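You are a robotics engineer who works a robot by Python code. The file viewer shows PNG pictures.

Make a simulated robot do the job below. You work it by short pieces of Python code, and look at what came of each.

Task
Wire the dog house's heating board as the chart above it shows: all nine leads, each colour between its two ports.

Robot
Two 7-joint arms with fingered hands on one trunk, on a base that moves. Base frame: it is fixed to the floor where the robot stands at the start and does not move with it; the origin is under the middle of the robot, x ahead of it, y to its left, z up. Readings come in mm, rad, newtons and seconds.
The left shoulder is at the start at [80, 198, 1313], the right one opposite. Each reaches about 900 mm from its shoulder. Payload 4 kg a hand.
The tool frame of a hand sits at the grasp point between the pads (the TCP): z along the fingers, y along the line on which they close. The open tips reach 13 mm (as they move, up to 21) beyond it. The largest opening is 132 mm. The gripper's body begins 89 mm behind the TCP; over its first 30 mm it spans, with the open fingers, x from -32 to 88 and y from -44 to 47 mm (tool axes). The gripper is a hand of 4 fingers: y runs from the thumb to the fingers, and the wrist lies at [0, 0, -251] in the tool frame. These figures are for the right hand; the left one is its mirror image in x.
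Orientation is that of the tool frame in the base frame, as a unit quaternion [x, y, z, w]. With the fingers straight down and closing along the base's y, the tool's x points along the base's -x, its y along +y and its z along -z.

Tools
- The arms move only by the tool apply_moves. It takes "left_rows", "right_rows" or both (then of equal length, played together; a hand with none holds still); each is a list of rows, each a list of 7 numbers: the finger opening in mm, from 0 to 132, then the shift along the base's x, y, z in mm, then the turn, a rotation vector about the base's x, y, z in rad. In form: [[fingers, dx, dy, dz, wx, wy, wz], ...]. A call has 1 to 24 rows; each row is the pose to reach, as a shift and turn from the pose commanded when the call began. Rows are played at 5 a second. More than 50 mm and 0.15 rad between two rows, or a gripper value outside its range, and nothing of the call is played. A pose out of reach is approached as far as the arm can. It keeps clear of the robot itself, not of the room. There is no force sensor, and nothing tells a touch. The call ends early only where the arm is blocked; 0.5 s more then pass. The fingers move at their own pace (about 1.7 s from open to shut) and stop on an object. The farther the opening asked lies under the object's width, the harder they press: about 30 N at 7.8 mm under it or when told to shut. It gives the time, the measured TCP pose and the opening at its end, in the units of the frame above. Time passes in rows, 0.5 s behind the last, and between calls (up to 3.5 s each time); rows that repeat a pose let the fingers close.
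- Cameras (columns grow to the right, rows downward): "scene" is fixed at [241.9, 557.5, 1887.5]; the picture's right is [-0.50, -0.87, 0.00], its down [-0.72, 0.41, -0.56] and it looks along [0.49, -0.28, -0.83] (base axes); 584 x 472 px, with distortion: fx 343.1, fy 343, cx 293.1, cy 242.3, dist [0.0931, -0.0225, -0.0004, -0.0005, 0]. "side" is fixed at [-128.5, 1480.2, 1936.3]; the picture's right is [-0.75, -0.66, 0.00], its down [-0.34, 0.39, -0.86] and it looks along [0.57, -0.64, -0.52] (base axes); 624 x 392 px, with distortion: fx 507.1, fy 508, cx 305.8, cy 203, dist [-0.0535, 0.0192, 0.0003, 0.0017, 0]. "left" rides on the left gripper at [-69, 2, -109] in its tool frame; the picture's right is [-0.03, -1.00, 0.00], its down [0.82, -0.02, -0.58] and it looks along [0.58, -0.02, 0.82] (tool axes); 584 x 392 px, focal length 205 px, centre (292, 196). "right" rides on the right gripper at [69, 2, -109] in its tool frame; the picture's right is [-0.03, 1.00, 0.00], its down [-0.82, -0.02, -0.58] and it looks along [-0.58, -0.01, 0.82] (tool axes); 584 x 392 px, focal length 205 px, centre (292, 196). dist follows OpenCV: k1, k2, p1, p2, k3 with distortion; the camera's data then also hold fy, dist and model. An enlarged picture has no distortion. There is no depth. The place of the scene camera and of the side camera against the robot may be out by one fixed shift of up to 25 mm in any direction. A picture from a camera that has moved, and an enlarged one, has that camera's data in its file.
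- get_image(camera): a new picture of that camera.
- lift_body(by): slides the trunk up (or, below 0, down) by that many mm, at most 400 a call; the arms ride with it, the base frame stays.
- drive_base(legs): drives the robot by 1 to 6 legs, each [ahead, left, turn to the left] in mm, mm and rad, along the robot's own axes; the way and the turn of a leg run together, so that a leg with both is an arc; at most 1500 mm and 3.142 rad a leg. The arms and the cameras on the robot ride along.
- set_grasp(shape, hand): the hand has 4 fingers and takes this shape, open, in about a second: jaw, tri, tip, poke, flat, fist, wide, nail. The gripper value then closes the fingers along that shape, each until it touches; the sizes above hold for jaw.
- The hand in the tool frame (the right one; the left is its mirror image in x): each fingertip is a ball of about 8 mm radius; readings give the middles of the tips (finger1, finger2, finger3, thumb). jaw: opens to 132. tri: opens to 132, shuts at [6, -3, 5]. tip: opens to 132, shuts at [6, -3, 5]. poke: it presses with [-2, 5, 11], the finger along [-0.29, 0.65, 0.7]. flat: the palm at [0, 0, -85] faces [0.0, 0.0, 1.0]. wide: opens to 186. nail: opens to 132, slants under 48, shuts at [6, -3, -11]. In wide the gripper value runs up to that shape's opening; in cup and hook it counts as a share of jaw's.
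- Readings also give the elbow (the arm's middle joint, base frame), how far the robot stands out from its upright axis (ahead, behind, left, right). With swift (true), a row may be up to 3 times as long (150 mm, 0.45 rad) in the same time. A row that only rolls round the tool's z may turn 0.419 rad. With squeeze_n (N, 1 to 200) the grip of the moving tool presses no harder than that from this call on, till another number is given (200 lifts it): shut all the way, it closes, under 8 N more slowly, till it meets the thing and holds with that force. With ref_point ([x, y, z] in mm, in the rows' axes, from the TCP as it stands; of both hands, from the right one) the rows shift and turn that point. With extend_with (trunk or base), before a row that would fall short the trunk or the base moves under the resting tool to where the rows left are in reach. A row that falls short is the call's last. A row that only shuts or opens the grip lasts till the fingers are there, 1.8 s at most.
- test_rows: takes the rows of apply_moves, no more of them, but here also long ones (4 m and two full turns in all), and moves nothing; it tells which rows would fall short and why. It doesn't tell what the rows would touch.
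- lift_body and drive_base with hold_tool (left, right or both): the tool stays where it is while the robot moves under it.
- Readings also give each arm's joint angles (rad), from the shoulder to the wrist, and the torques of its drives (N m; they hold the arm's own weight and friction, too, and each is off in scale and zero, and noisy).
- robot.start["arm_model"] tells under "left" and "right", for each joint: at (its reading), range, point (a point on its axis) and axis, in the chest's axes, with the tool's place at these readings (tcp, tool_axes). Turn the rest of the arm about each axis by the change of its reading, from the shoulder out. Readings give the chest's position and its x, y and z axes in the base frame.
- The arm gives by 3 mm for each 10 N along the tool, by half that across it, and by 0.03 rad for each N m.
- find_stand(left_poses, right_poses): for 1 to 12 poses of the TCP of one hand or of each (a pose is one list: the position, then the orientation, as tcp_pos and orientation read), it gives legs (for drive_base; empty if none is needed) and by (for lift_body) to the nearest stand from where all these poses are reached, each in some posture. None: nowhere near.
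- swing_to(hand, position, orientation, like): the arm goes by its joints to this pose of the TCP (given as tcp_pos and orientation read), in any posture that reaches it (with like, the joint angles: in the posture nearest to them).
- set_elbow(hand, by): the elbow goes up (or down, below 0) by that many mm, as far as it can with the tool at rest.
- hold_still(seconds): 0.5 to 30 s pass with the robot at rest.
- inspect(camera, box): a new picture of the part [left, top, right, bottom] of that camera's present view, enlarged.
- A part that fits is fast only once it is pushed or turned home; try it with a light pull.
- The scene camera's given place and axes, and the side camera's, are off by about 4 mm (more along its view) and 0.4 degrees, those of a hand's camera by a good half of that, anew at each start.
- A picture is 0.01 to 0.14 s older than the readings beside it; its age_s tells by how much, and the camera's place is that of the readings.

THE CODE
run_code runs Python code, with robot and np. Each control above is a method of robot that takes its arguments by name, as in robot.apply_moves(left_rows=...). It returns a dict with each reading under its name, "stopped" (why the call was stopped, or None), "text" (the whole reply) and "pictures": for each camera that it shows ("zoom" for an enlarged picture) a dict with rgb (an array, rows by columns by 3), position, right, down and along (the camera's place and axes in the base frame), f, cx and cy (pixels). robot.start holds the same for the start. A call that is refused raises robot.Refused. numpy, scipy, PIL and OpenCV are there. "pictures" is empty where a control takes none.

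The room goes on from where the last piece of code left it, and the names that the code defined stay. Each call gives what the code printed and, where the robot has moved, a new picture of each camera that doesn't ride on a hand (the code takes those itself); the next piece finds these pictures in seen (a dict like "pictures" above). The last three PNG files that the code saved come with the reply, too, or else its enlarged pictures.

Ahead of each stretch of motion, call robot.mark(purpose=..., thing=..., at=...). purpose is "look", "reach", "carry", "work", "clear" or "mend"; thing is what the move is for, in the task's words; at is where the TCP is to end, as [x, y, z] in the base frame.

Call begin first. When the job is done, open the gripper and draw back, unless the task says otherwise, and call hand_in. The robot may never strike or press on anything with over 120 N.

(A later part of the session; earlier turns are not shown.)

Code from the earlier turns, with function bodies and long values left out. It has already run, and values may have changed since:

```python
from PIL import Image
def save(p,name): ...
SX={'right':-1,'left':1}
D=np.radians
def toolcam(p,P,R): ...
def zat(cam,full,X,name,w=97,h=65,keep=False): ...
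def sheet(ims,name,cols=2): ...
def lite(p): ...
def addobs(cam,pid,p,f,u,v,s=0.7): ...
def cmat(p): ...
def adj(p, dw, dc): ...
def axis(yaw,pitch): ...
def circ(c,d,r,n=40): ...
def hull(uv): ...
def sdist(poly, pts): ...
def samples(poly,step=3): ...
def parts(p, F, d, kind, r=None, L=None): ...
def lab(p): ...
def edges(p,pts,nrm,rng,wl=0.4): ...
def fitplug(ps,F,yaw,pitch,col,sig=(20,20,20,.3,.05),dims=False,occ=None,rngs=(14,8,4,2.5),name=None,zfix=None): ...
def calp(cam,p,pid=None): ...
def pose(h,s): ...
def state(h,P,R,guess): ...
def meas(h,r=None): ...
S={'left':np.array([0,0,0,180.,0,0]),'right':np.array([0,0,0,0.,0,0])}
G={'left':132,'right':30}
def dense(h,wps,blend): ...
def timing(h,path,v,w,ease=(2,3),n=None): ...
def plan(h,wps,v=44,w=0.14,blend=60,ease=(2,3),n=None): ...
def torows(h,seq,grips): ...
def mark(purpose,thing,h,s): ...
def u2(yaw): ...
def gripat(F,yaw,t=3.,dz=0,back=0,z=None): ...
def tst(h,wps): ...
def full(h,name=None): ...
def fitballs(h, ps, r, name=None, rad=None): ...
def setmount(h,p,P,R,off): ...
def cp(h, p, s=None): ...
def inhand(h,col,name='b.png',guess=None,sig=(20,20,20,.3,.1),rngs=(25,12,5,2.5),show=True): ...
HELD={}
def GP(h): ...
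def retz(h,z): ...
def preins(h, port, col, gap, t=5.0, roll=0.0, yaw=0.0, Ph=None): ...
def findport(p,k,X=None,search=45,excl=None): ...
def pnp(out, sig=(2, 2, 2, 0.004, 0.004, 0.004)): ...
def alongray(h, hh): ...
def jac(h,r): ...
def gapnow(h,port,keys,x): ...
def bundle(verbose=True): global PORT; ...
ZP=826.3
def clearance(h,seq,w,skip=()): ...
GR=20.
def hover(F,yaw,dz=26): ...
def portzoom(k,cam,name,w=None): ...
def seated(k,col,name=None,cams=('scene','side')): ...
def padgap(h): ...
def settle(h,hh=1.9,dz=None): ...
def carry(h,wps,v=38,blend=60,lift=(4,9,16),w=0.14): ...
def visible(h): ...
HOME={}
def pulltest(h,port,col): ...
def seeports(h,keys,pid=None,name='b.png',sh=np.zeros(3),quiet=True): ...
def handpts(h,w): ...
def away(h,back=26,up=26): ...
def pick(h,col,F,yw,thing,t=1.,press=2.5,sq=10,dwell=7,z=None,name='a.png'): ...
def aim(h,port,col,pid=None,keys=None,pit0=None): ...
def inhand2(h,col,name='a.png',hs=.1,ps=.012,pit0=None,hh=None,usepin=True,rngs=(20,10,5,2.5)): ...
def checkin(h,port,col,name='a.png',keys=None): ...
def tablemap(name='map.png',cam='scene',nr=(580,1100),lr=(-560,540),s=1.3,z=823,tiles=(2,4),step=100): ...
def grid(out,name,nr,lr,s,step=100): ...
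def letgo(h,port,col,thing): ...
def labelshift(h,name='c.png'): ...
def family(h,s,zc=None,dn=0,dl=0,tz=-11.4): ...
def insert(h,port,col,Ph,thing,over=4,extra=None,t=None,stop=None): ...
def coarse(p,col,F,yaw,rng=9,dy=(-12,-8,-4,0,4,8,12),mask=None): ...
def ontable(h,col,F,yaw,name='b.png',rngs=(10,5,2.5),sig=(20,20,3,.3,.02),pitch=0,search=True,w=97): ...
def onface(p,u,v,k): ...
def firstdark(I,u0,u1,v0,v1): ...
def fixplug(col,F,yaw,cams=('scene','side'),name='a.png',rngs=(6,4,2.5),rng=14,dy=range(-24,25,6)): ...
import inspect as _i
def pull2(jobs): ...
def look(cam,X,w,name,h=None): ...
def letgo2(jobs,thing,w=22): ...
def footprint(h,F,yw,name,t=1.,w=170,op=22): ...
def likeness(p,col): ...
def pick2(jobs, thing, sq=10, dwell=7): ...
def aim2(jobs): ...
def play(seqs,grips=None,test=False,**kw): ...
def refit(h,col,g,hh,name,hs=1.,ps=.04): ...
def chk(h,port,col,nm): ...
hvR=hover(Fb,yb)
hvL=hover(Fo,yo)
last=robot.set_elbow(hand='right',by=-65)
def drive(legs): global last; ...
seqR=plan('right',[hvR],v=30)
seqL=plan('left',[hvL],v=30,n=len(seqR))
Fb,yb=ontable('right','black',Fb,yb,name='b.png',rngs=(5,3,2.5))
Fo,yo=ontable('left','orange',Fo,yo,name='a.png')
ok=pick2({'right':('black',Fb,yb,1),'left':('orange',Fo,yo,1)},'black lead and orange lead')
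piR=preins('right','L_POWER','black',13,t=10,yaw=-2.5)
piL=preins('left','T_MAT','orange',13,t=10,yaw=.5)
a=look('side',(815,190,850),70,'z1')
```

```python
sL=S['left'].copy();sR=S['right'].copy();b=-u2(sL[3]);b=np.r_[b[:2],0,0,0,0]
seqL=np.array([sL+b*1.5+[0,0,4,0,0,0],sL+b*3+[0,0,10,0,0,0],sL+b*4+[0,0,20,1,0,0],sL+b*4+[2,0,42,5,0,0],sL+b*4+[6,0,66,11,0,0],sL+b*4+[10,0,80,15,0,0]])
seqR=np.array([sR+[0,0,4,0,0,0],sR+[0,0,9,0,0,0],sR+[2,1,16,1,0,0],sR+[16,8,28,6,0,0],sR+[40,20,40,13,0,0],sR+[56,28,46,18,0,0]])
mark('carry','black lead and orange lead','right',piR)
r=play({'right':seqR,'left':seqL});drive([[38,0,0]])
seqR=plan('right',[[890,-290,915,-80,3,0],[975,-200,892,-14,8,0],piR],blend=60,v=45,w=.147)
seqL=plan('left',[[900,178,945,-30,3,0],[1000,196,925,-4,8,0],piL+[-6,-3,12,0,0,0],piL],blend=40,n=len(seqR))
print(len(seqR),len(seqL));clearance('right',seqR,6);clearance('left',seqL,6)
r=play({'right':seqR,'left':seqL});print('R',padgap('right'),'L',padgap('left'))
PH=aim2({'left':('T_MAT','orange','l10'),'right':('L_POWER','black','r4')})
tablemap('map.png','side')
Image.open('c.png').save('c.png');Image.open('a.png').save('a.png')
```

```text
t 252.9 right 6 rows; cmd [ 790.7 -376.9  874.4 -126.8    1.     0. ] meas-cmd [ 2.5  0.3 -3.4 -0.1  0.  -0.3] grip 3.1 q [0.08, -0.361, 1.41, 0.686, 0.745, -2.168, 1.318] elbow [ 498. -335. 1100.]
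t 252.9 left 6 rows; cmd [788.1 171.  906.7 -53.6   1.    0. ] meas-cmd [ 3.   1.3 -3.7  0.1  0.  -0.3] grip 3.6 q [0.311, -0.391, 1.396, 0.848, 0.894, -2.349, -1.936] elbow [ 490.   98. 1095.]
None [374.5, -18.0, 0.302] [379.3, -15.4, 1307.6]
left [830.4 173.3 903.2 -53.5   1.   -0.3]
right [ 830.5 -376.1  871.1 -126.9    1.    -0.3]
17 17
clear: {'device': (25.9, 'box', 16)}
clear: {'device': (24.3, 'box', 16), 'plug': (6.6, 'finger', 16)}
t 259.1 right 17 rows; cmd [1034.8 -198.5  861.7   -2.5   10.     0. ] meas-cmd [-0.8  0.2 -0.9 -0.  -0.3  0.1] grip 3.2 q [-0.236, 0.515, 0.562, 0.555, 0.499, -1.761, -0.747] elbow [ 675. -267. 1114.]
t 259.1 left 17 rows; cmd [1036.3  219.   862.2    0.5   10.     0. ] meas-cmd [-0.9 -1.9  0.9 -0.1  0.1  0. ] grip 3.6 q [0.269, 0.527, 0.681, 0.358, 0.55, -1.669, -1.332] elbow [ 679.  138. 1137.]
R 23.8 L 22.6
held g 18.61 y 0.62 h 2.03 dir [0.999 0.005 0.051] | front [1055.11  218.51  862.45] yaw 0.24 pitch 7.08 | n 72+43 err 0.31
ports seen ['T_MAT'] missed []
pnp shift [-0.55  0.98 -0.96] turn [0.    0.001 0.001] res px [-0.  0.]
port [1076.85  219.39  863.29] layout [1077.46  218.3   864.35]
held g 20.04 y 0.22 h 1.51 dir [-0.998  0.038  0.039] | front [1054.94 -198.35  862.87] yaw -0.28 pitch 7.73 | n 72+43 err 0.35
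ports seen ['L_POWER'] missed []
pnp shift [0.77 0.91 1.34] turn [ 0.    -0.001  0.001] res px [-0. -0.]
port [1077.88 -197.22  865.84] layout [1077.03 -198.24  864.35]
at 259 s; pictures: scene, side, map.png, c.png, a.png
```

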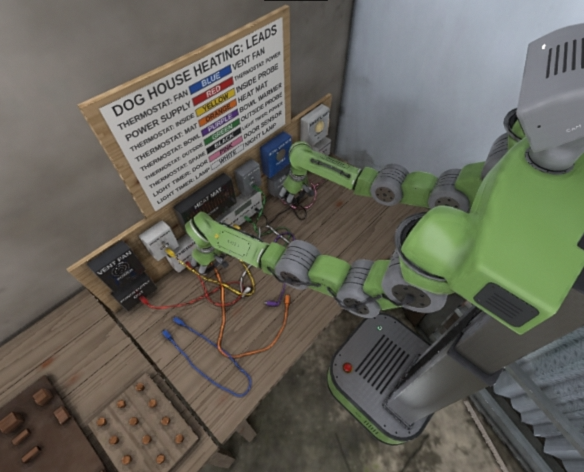

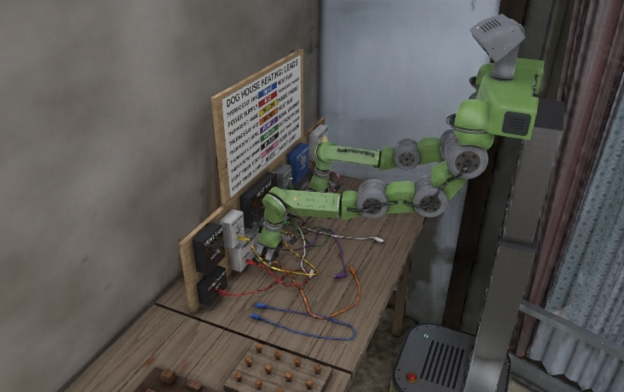

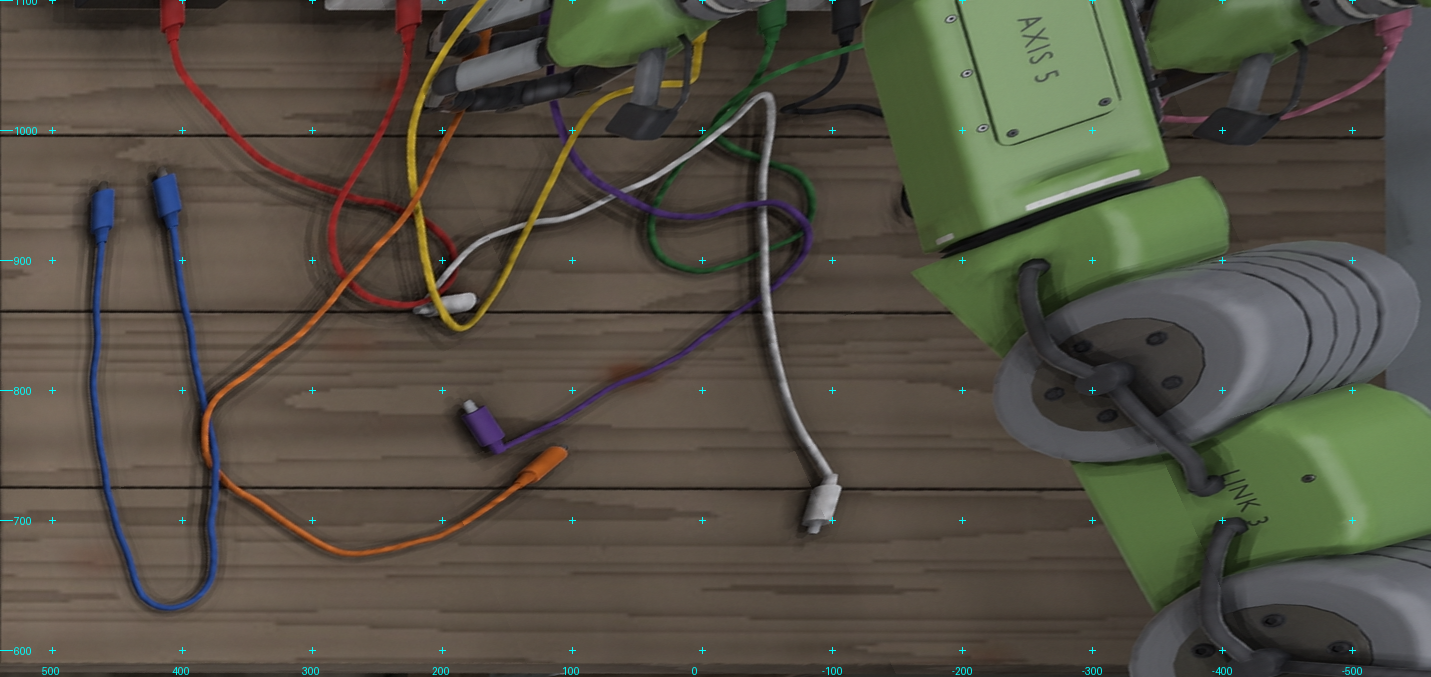

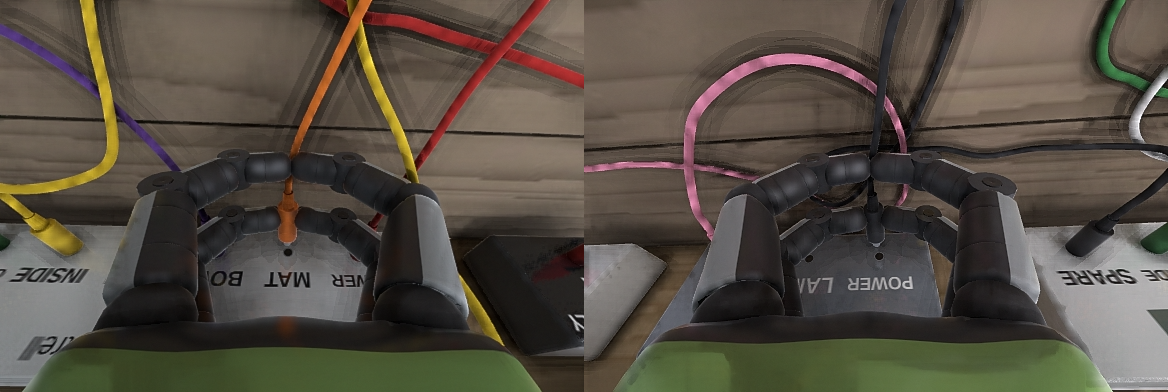

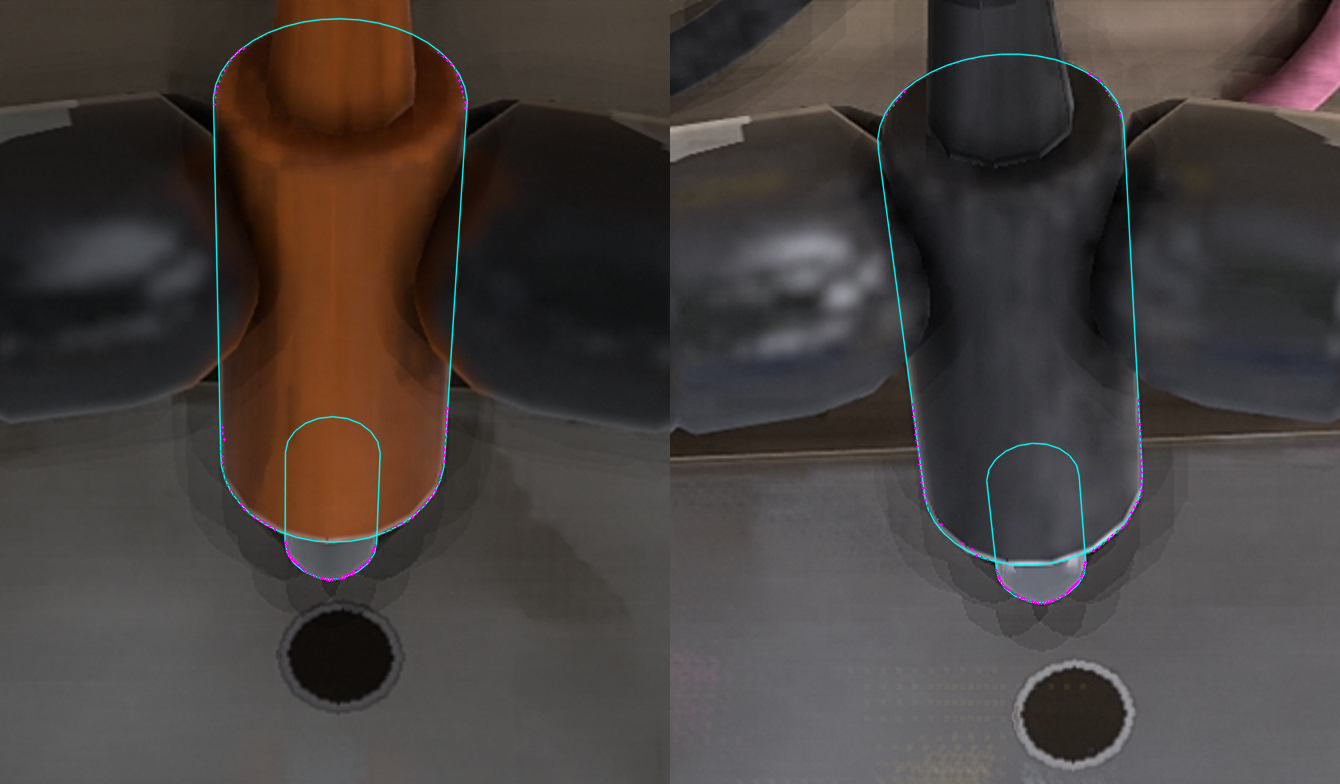

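```python
src=_i.getsource(insert).replace('def insert(','def insseq(').split("    mark('work'")[0]+"    HOME[h]=at(pl,1,.4);return seq\n"
exec(src)
def insert2(jobs,thing,**kw):
    seqs={h:insseq(h,port,col,PH[h],thing,**{**kw,**(o[0] if o else {})}) for h,(port,col,*o) in jobs.items()}
    h0=list(jobs)[0];mark('work',thing,h0,seqs[h0][-1]);r=play(seqs)
    for h in jobs: print(h,r[h+'_joint torques'],'short of home by',round(HOME[h][0]-meas(h)[0],1),'pad',padgap(h))
    for (h,(port,col,*o)),nm in zip(jobs.items(),('a.png','b.png')): chk(h,port,col,nm)
alongray('left',2.6)
insert2({'left':('T_MAT','orange'),'right':('L_POWER','black')},'orange lead and black lead',over=5)
sheet(seated('T_MAT','orange')+seated('L_POWER','black'),'c.png',4)
```

```text
gap 12.1 misalign 7.1 deg first step [ 5.1  1.   0.4 -0.2  0.   0. ]
clear: {'device': (3.5, 'box', 0), 'plug': (7.9, 'finger', 0)}
gap 14.0 misalign 7.7 deg first step [7.  1.  2.  0.3 0.  0. ]
clear: {'device': (3.1, 'box', 0), 'stub': (18.8, 'link6', 0)}
t 261.2 left 8 rows; cmd [1062.1  220.   868.     0.3   10.     0. ] meas-cmd [-2.7  0.4 -1.  -0.2 -0.1  0.2] grip 3.4 q [0.258, 0.728, 0.49, 0.286, 0.513, -1.592, -1.36] elbow [ 709.  141. 1158.]
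t 261.2 right 8 rows; cmd [1062.6 -197.4  869.7   -2.2   10.     0. ] meas-cmd [-4.   0.1 -2.1 -0.1 -0.4 -0.1] grip 3.2 q [-0.229, 0.705, 0.415, 0.445, 0.466, -1.682, -0.789] elbow [ 702. -262. 1137.]
left [-0.78, 28.39, 12.27, 7.55, 0.27, 2.2, 0.05] short of home by -2.3 pad 22.6
right [2.74, 34.22, 15.79, 10.68, -0.68, 1.56, 0.23] short of home by -1.0 pad 23.8
held g 17.44 y 0.90 h 2.70 dir [0.984 0.024 0.176] | front [1080.05  218.77  865.31] yaw -1.12 pitch -0.15 | n 63+0 err 0.26
ports seen [] missed []
left torques [-0.78, 28.39, 12.27, 7.55, 0.27, 2.2, 0.05]
held g 17.91 y 0.09 h 1.64 dir [-0.979  0.045  0.2  ] | front [1080.76 -197.23  867.58] yaw 0.38 pitch -1.57 | n 66+0 err 0.30
ports seen [] missed ['L_LAMP']
right torques [2.74, 34.22, 15.79, 10.68, -0.68, 1.56, 0.23]
at 261 s; pictures: scene, side, a.png, b.png, c.png
```

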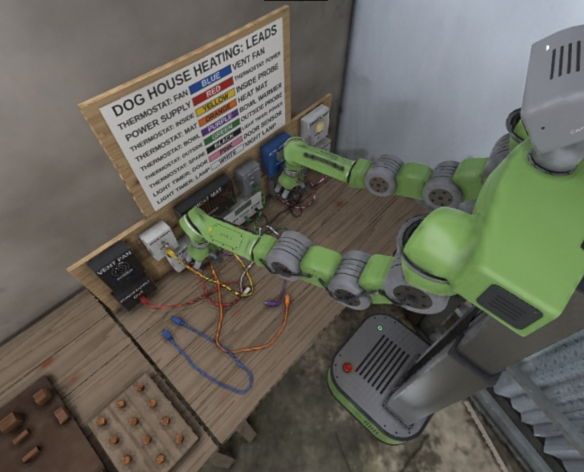

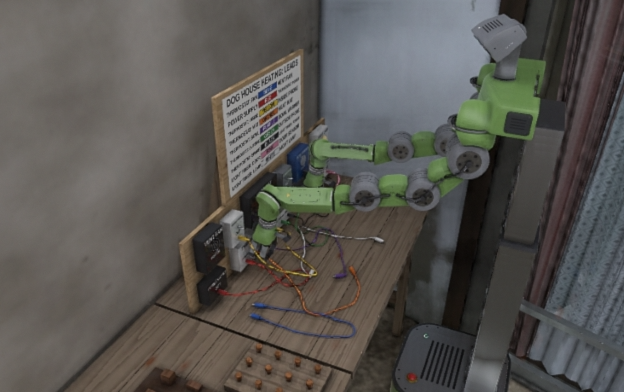

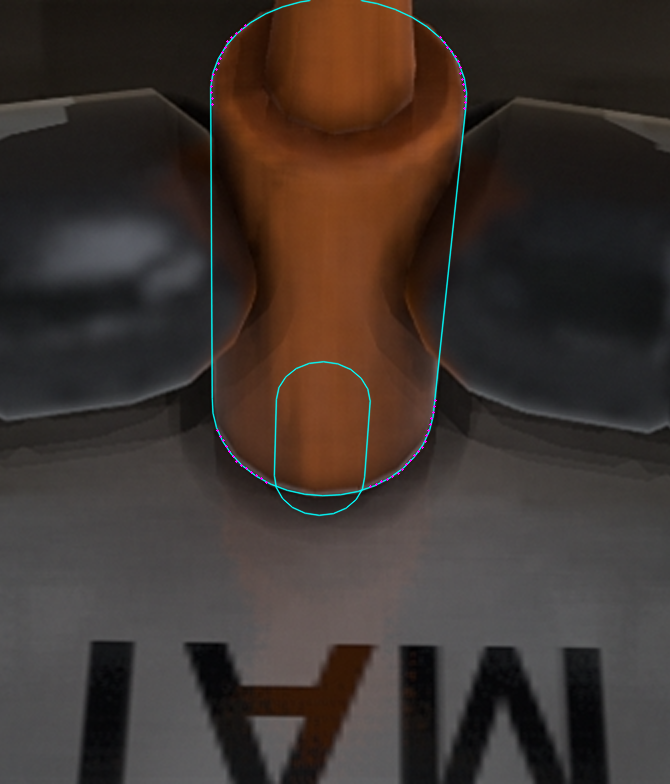

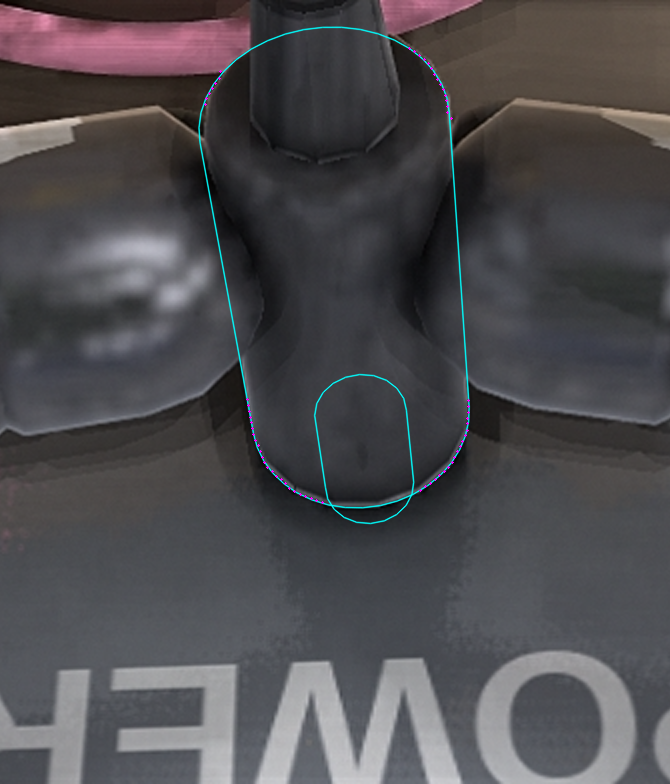

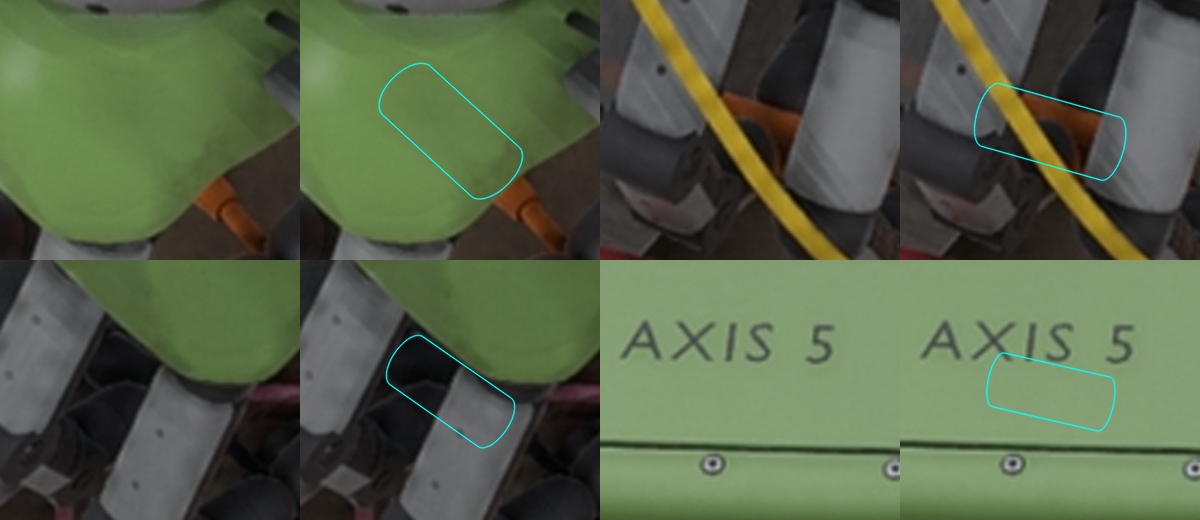

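```python
HOME['left']=HOME['left']+[1.2,0,0,0,0,0];HOME['right']=HOME['right']+[.8,0,-1,0,0,0]
def pull2(jobs,d=3):
    seqs={}
    for h in jobs:
        s=HOME[h]+[-d,0,0,0,0,0];seqs[h]=np.array([(S[h]+s)/2,s])
    r=play(seqs)
    for (h,(port,col)),nm in zip(jobs.items(),('a.png','b.png')):
        print(h,'hand against home',round(meas(h)[0]-HOME[h][0],1));chk(h,port,col,nm)
    if len(jobs)>1: sheet([np.array(Image.open(n)) for n in('a.png','b.png')],'a.png',2)
pull2({'left':('T_MAT','orange'),'right':('L_POWER','black')})
Fw2,yw2=fixplug('white',(697,-86),160,cams=('side',),name='b.png',rng=8,dy=range(-18,19,6))
Image.open('a.png').save('a.png')
family('right',hover(Fw2,yw2))
```

```text
t 262.2 left 2 rows; cmd [1055.3  220.   866.9    0.3   10.     0. ] meas-cmd [ 3.2 -2.   0.3  0.   0.1  0.2] grip 3.4 q [0.26, 0.679, 0.543, 0.302, 0.522, -1.611, -1.351] elbow [ 703.  140. 1154.]
t 262.2 right 2 rows; cmd [1055.4 -197.4  867.5   -2.2   10.     0. ] meas-cmd [ 1.5 -0.2 -0.2 -0.2 -0.1 -0. ] grip 3.2 q [-0.23, 0.661, 0.454, 0.471, 0.471, -1.7, -0.78] elbow [ 695. -267. 1134.]
left hand against home 0.2
held g 18.21 y 0.77 h 2.68 dir [0.987 0.013 0.159] | front [1074.03  219.08  864.57] yaw -0.51 pitch 0.86 | n 64+0 err 0.36
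ports seen [] missed []
left torques [-0.07, 22.18, 10.12, 5.02, -0.18, -0.62, 0.05]
right hand against home -1.5
held g 18.97 y 0.12 h 1.61 dir [-0.983  0.047  0.178] | front [1074.63 -197.16  865.84] yaw 0.49 pitch -0.26 | n 65+0 err 0.25
ports seen [] missed []
right torques [1.88, 26.52, 12.46, 7.49, -0.29, 0.32, 0.26]
white front [697.2 -83.3 826.3] yaw 163.1 30 0.13
    [-0.65 -0.59  1.81  0.3   0.6  -1.86 -3.18] J3 [ 361. -383. 1167.] J4 [ 497. -279. 1144.]
    [-0.65 -0.56  1.6   0.6   0.69 -2.02 -3.09] J3 [ 364. -380. 1164.] J4 [ 494. -282. 1110.]
    [-0.65 -0.47  1.33  0.9   0.79 -2.2  -2.99] J3 [ 374. -373. 1157.] J4 [ 494. -281. 1074.]
    [-0.65 -0.33  1.    1.2   0.93 -2.4  -2.85] J3 [ 392. -359. 1148.] J4 [ 497. -279. 1038.]
    [-0.65 -0.14  0.61  1.5   1.1  -2.63 -2.67] J3 [ 417. -340. 1140.] J4 [ 503. -274. 1007.]
    [-0.65  0.1   0.15  1.8   1.87 -3.43 -1.91] J3 [ 448. -316. 1139.] J4 [ 509. -270.  985.]
    [-0.65  0.39 -0.43  2.1   1.82 -3.37 -1.96] J3 [ 487. -287. 1151.] J4 [ 510. -269.  982.]
at 262 s; pictures: scene, side, b.png, a.png
```

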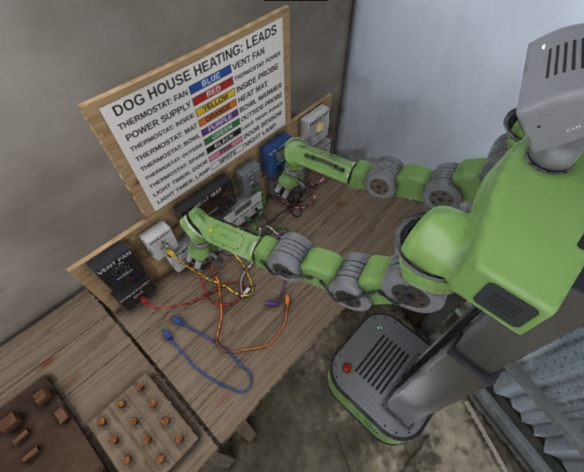

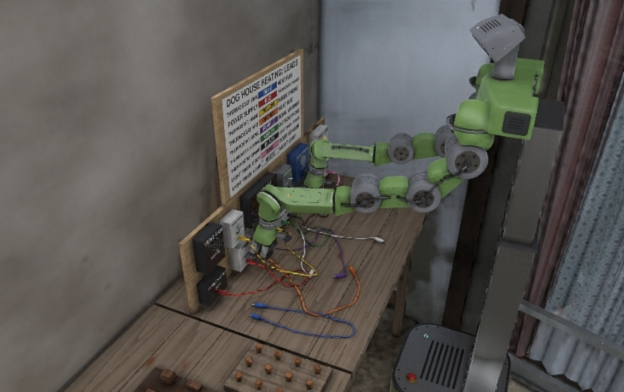

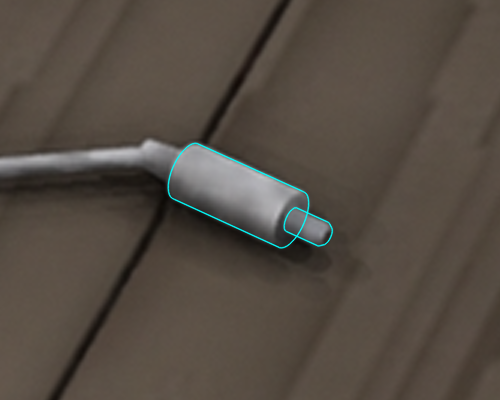

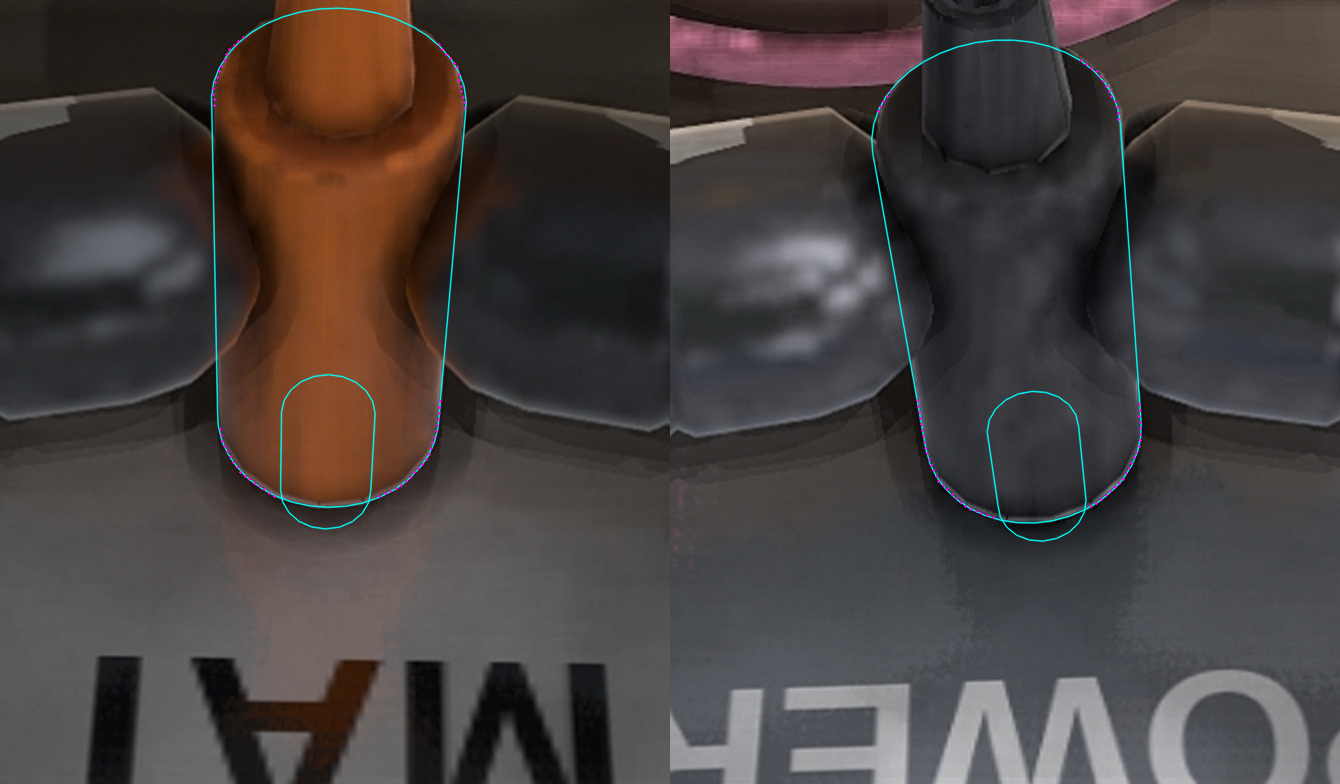

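```python
Fw2=Fw2+[-2,0,0]
for t in(1,-8,-13):
    for dz in(28,0):
        s=gripat(Fw2,161,t=t,z=ZP+dz);print(t,dz);family('right',s)
```

```text
1 28
    [-0.65 -0.61  1.83  0.3   0.6  -1.85 -3.14] J3 [ 359. -384. 1169.] J4 [ 494. -281. 1145.]
    [-0.65 -0.58  1.61  0.6   0.68 -2.01 -3.06] J3 [ 362. -382. 1166.] J4 [ 491. -283. 1111.]
    [-0.65 -0.49  1.34  0.9   0.79 -2.19 -2.95] J3 [ 372. -374. 1159.] J4 [ 491. -283. 1075.]
    [-0.65 -0.35  1.02  1.2   0.92 -2.4  -2.82] J3 [ 390. -361. 1149.] J4 [ 495. -280. 1039.]
    [-0.65 -0.16  0.63  1.5   1.1  -2.62 -2.64] J3 [ 415. -342. 1141.] J4 [ 501. -276. 1008.]
    [-0.65  0.08  0.17  1.8   1.87 -3.43 -1.87] J3 [ 446. -318. 1139.] J4 [ 507. -271.  985.]
    [-0.65  0.37 -0.41  2.1   1.8  -3.36 -1.94] J3 [ 484. -289. 1150.] J4 [ 508. -270.  981.]
1 0
    [-0.65 -0.57  1.74  0.3   0.57 -1.78 -3.18] J3 [ 363. -381. 1166.] J4 [ 497. -279. 1133.]
    [-0.65 -0.55  1.53  0.6   0.64 -1.94 -3.1 ] J3 [ 366. -379. 1163.] J4 [ 492. -282. 1099.]
    [-0.65 -0.46  1.26  0.9   0.73 -2.11 -3.01] J3 [ 376. -372. 1156.] J4 [ 491. -283. 1064.]
    [-0.65 -0.32  0.93  1.2   0.85 -2.29 -2.89] J3 [ 393. -358. 1147.] J4 [ 493. -282. 1030.]
    [-0.65 -0.13  0.54  1.5   0.98 -2.47 -2.76] J3 [ 418. -339. 1140.] J4 [ 497. -279. 1000.]
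    [-0.65  0.11  0.06  1.8   1.09 -2.62 -2.64] J3 [ 450. -315. 1140.] J4 [ 501. -276.  980.]
    [-0.65  0.42 -0.55  2.1   2.09 -3.68 -1.65] J3 [ 490. -284. 1153.] J4 [ 500. -276.  982.]
-8 28
    [-0.74 -0.74  1.93  0.3   0.4  -1.71 -3.1 ] J3 [ 352. -402. 1182.] J4 [ 477. -288. 1154.]
    [-0.74 -0.71  1.72  0.6   0.47 -1.87 -3.05] J3 [ 355. -400. 1179.] J4 [ 473. -291. 1120.]
    [-0.74 -0.62  1.45  0.9   0.56 -2.04 -2.97] J3 [ 364. -392. 1170.] J4 [ 473. -292. 1082.]
    [-0.74 -0.47  1.12  1.2   0.67 -2.23 -2.88] J3 [ 379. -377. 1157.] J4 [ 476. -289. 1045.]
    [-0.74 -0.27  0.74  1.5   2.08 -3.85 -1.48] J3 [ 402. -357. 1145.] J4 [ 481. -284. 1011.]
    [-0.74 -0.04  0.29  1.8   1.93 -3.66 -1.64] J3 [ 431. -330. 1139.] J4 [ 487. -278.  985.]
    [-0.74  0.25 -0.26  2.1   1.85 -3.57 -1.72] J3 [ 465. -299. 1144.] J4 [ 490. -276.  975.]
-8 0
    [-0.74 -0.7   1.84  0.3   0.37 -1.65 -3.12] J3 [ 356. -399. 1178.] J4 [ 479. -286. 1141.]
    [-0.74 -0.67  1.63  0.6   0.44 -1.8  -3.07] J3 [ 358. -397. 1175.] J4 [ 475. -290. 1107.]
    [-0.74 -0.58  1.36  0.9   0.52 -1.96 -3.01] J3 [ 367. -388. 1166.] J4 [ 473. -292. 1071.]
    [-0.74 -0.44  1.03  1.2   0.61 -2.14 -2.93] J3 [ 383. -374. 1154.] J4 [ 474. -291. 1035.]
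    [-0.74 -0.25  0.64  1.5   0.72 -2.31 -2.83] J3 [ 405. -354. 1144.] J4 [ 477. -287. 1003.]
    [-0.74 -0.01  0.19  1.8   2.06 -3.83 -1.49] J3 [ 434. -327. 1139.] J4 [ 482. -283.  979.]
    [-0.74  0.28 -0.39  2.1   2.04 -3.8  -1.52] J3 [ 470. -294. 1145.] J4 [ 483. -282.  974.]
-13 28
    [-0.8  -0.8   1.97  0.3   0.29 -1.65 -3.06] J3 [ 351. -412. 1190.] J4 [ 469. -292. 1158.]
    [-0.8  -0.77  1.76  0.6   0.35 -1.8  -3.02] J3 [ 353. -410. 1186.] J4 [ 465. -296. 1124.]
    [-0.8  -0.68  1.49  0.9   0.44 -1.96 -2.96] J3 [ 362. -401. 1176.] J4 [ 464. -297. 1086.]
    [-0.8  -0.53  1.16  1.2   0.54 -2.15 -2.89] J3 [ 376. -386. 1161.] J4 [ 466. -294. 1047.]
    [-0.79 -0.33  0.78  1.5   2.06 -3.94 -1.38] J3 [ 397. -365. 1148.] J4 [ 472. -289. 1012.]
    [-0.79 -0.09  0.34  1.8   1.92 -3.77 -1.53] J3 [ 425. -337. 1139.] J4 [ 478. -283.  985.]
    [-0.79  0.19 -0.2   2.1   1.85 -3.67 -1.62] J3 [ 457. -304. 1141.] J4 [ 481. -280.  973.]
-13 0
    [-0.8  -0.76  1.88  0.3   0.26 -1.59 -3.08] J3 [ 354. -408. 1184.] J4 [ 472. -289. 1144.]
    [-0.8  -0.73  1.67  0.6   0.32 -1.73 -3.04] J3 [ 357. -406. 1181.] J4 [ 467. -294. 1111.]
    [-0.8  -0.64  1.4   0.9   0.4  -1.89 -2.99] J3 [ 365. -397. 1172.] J4 [ 464. -297. 1074.]
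    [-0.8  -0.49  1.07  1.2   0.49 -2.06 -2.92] J3 [ 380. -383. 1159.] J4 [ 465. -296. 1037.]
    [-0.8  -0.3   0.69  1.5   0.59 -2.23 -2.85] J3 [ 401. -361. 1146.] J4 [ 468. -292. 1004.]
    [-0.79 -0.06  0.23  1.8   2.04 -3.91 -1.41] J3 [ 428. -334. 1139.] J4 [ 472. -288.  979.]
    [-0.79  0.22 -0.33  2.1   2.   -3.87 -1.45] J3 [ 462. -299. 1143.] J4 [ 474. -287.  972.]
at 262 s; pictures: none, as the robot has not moved
```

```python
s0={h:S[h].copy() for h in S}
for h in S: S[h]=HOME[h]+[-.7,0,0,0,0,0]
hvR=gripat(Fw2,160,t=-6,z=ZP+28);gR=gripat(Fw2,161,t=-12,z=ZP-.7)
parkL=np.array([850,440,930,0,2,0.])
seqR=plan('right',[away('right',16,40),[900,-160,925,65,3,0],hvR+[40,-8,22,-16,0,0],hvR],blend=60,w=.147)
seqL=plan('left',[away('left',12,44),[950,205,960,0,5,0],[885,300,965,0,3,0],parkL],blend=45,n=len(seqR)-4)
print(len(seqR),len(seqL));clearance('right',seqR,19,skip=['L_POWER']);clearance('left',seqL,19,skip=['T_MAT'])
for h in S: S[h]=s0[h]
play({'right':np.vstack([seqR,gR]),'left':seqL},test=True);
```

```text
22 18
clear: {'device': (11.9, 'box', 0), 'stub': (16.2, 'box', 0)}
clear: {'device': (7.1, 'box', 0), 'plug': (7.5, 'finger', 0)}
23 rows; every row is in reach
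left fingertips at the last pose, as now bent (base frame): [[648.0, 657.0, 929.0], [684.0, 662.0, 931.0], [677.0, 684.0, 931.0], [642.0, 670.0, 929.0]]
right fingertips at the last pose, as now bent (base frame): [[745.0, 121.0, 833.0], [709.0, 116.0, 826.0], [710.0, 140.0, 826.0], [746.0, 135.0, 833.0]]
at 262 s; pictures: scene, side
```

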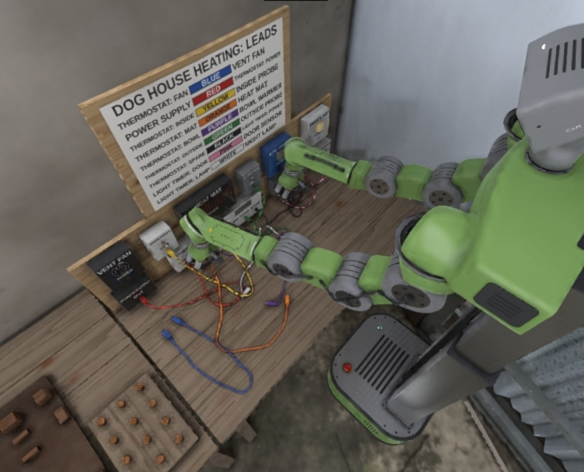

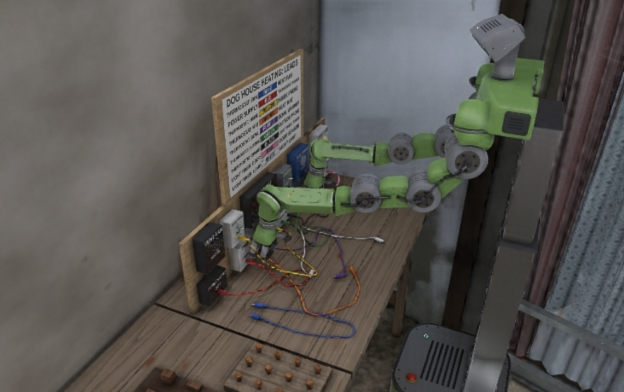

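```python
r=letgo2({'right':('L_POWER','black'),'left':('T_MAT','orange')},'black lead and orange lead',w=19)
mark('reach','white lead','right',hvR)
r=play({'right':seqR,'left':seqL},{'right':[19]*5+[22],'left':[19]*6+[22]})
Fw2,yw2=ontable('right','white',Fw2,yw2,name='b.png')
footprint('right',Fw2,yw2,'a.png',t=-8)
sheet(seated('T_MAT','orange')+seated('L_POWER','black'),'c.png',4)
```

```text
t 264.0 right 3 rows; cmd [1057.7 -197.4  867.5   -2.2   10.     0. ] meas-cmd [ 0.8 -1.1 -1.  -0.3 -0.2  0.1] grip 19.3 q [-0.227, 0.677, 0.442, 0.461, 0.469, -1.693, -0.785] elbow [ 698. -265. 1137.]
t 264.0 left 3 rows; cmd [1057.6  220.   866.9    0.3   10.     0. ] meas-cmd [ 1.3 -0.6 -0.6  0.   0.   0.2] grip 19.7 q [0.26, 0.689, 0.531, 0.298, 0.52, -1.606, -1.353] elbow [ 702.  142. 1155.]
t 268.9 right 22 rows; cmd [714.  -90.1 854.3 160.   -6.    0. ] meas-cmd [-0.4 -0.6 -0.9  0.1 -0.1  0.3] grip 20.9 q [-0.719, -0.274, 0.761, 1.468, 0.846, -2.452, -2.733] elbow [ 483. -281. 1014.]
t 268.9 left 22 rows; cmd [850. 440. 930.   0.   2.   0.] meas-cmd [ 0.  -0.8  0.2 -0.3  0.1  0. ] grip 20.9 q [0.761, 0.34, 1.038, 0.372, 0.761, -2.135, -1.595] elbow [ 597.  227. 1151.]
plug front [692.16 -80.47 826.35] yaw,pitch [162.45   0.15] 131 0.15
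at 269 s; pictures: scene, side, b.png, a.png, c.png
```

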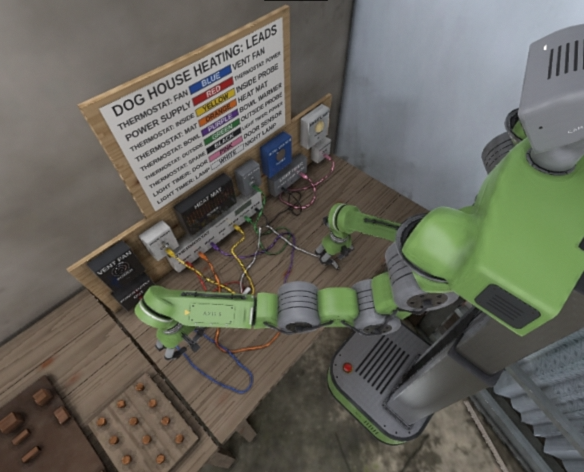

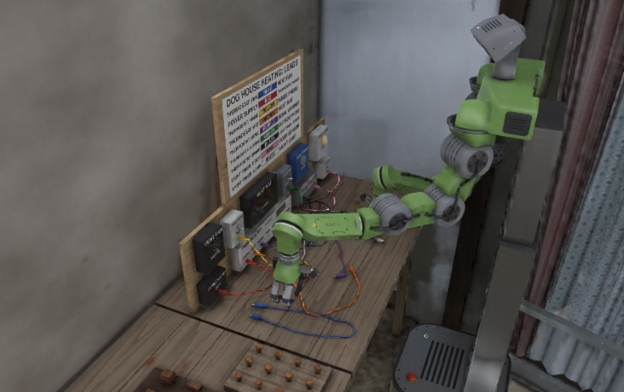

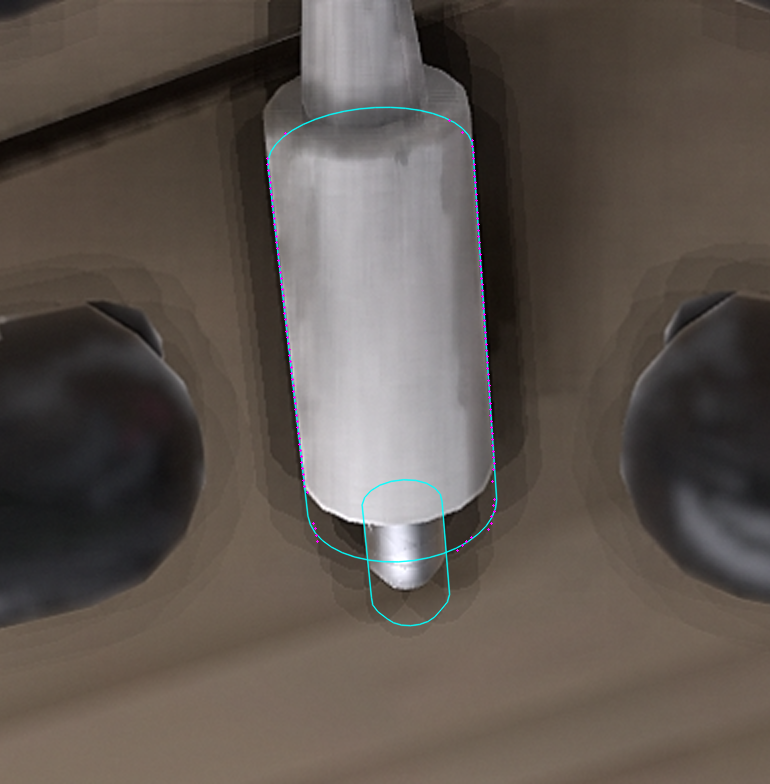

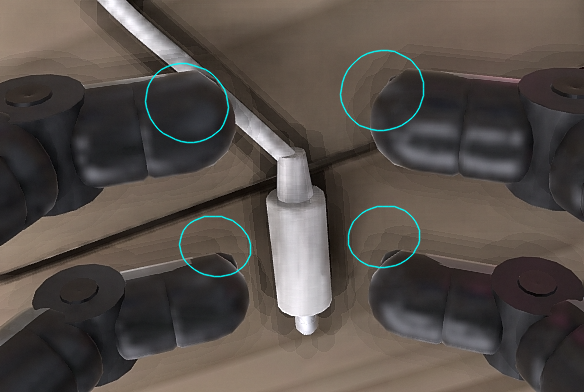

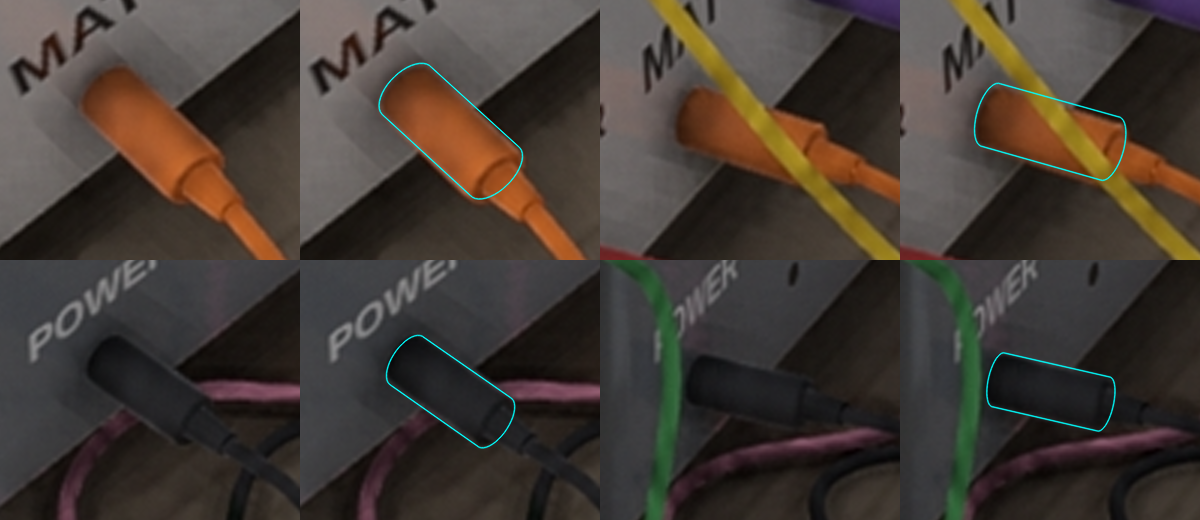

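```python
Fw2,yw2=ontable('right','white',Fw2-np.r_[2.6*u2(yw2)[:2],0],yw2,name='c.png',search=False,rngs=(5,3,2.5))
def picktilt(h,col,F,yw,thing,t0=-15,t1=-3,sq=10,name='a.png'):
    g=gripat(F,yw,t=t0,z=F[2]+1.5-2.4);g1=g.copy();g1[4]=t1
    mark('reach',thing,h,g)
    down=plan(h,[g],v=20,ease=(1,2));rock=np.array([g+(g1-g)*a for a in(.4,.8,1)])
    r=play({h:np.vstack([down]+[down[-1:]]*8+[rock])},{h:[G[h]]*(len(down)+1)+[0]*10},squeeze_n=sq);print(r[h+'_fingertips'],'pad gap',padgap(h))
    HELD[h]=(GP(h)+np.array([SX[h]*GR,0,2.0]),np.array([SX[h]*np.cos(D(t1)),0,np.sin(D(t1))]))
    inhand2(h,col,name,hs=.6,ps=.04,rngs=(25,12,5,2.5));return 19<padgap(h)<25.3
ok=picktilt('right','white',Fw2,yw2,'white lead');print(ok)
for t in(0,3,5,7):
    print(t);clearance('right',[preins('right','NIGHT','white',-10,t=t)],22)
```

```text
plug front [695.21 -81.45 826.77] yaw,pitch [162.54   1.64] 159 0.16
t 273.3 right 14 rows; cmd [714.3 -87.5 825.9 162.5  -3.    0. ] meas-cmd [ 0.1 -0.4  0.8  0.2  0.  -0.1] grip 3.1 q [-0.693, -0.227, 0.675, 1.438, 0.831, -2.354, -2.855] elbow [ 485. -282. 1008.]
[[17.4, 4.6, -11.7], [-17.5, 11.9, -11.2], [-18.2, -11.5, -11.4], [19.7, -6.9, -11.8]] pad gap 23.4
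held g 20.99 y 0.27 h 1.11 dir [-0.995 -0.003 -0.097] | front [694.28 -81.38 825.7 ] yaw 162.35 pitch 2.56 | n 82+55 err 0.31
True
0
clear: {'device': (-7.0, 'box', 0), 'board': (27.9, 'box', 0), 'stub': (4.6, 'palm', 0)}
3
clear: {'device': (-7.0, 'box', 0), 'board': (33.0, 'box', 0), 'stub': (6.2, 'palm', 0)}
5
clear: {'device': (-5.5, 'box', 0), 'board': (36.5, 'box', 0), 'stub': (7.4, 'palm', 0)}
7
clear: {'device': (-2.2, 'box', 0), 'board': (39.8, 'box', 0), 'stub': (8.7, 'palm', 0)}
at 273 s; pictures: scene, side, c.png, a.png
```

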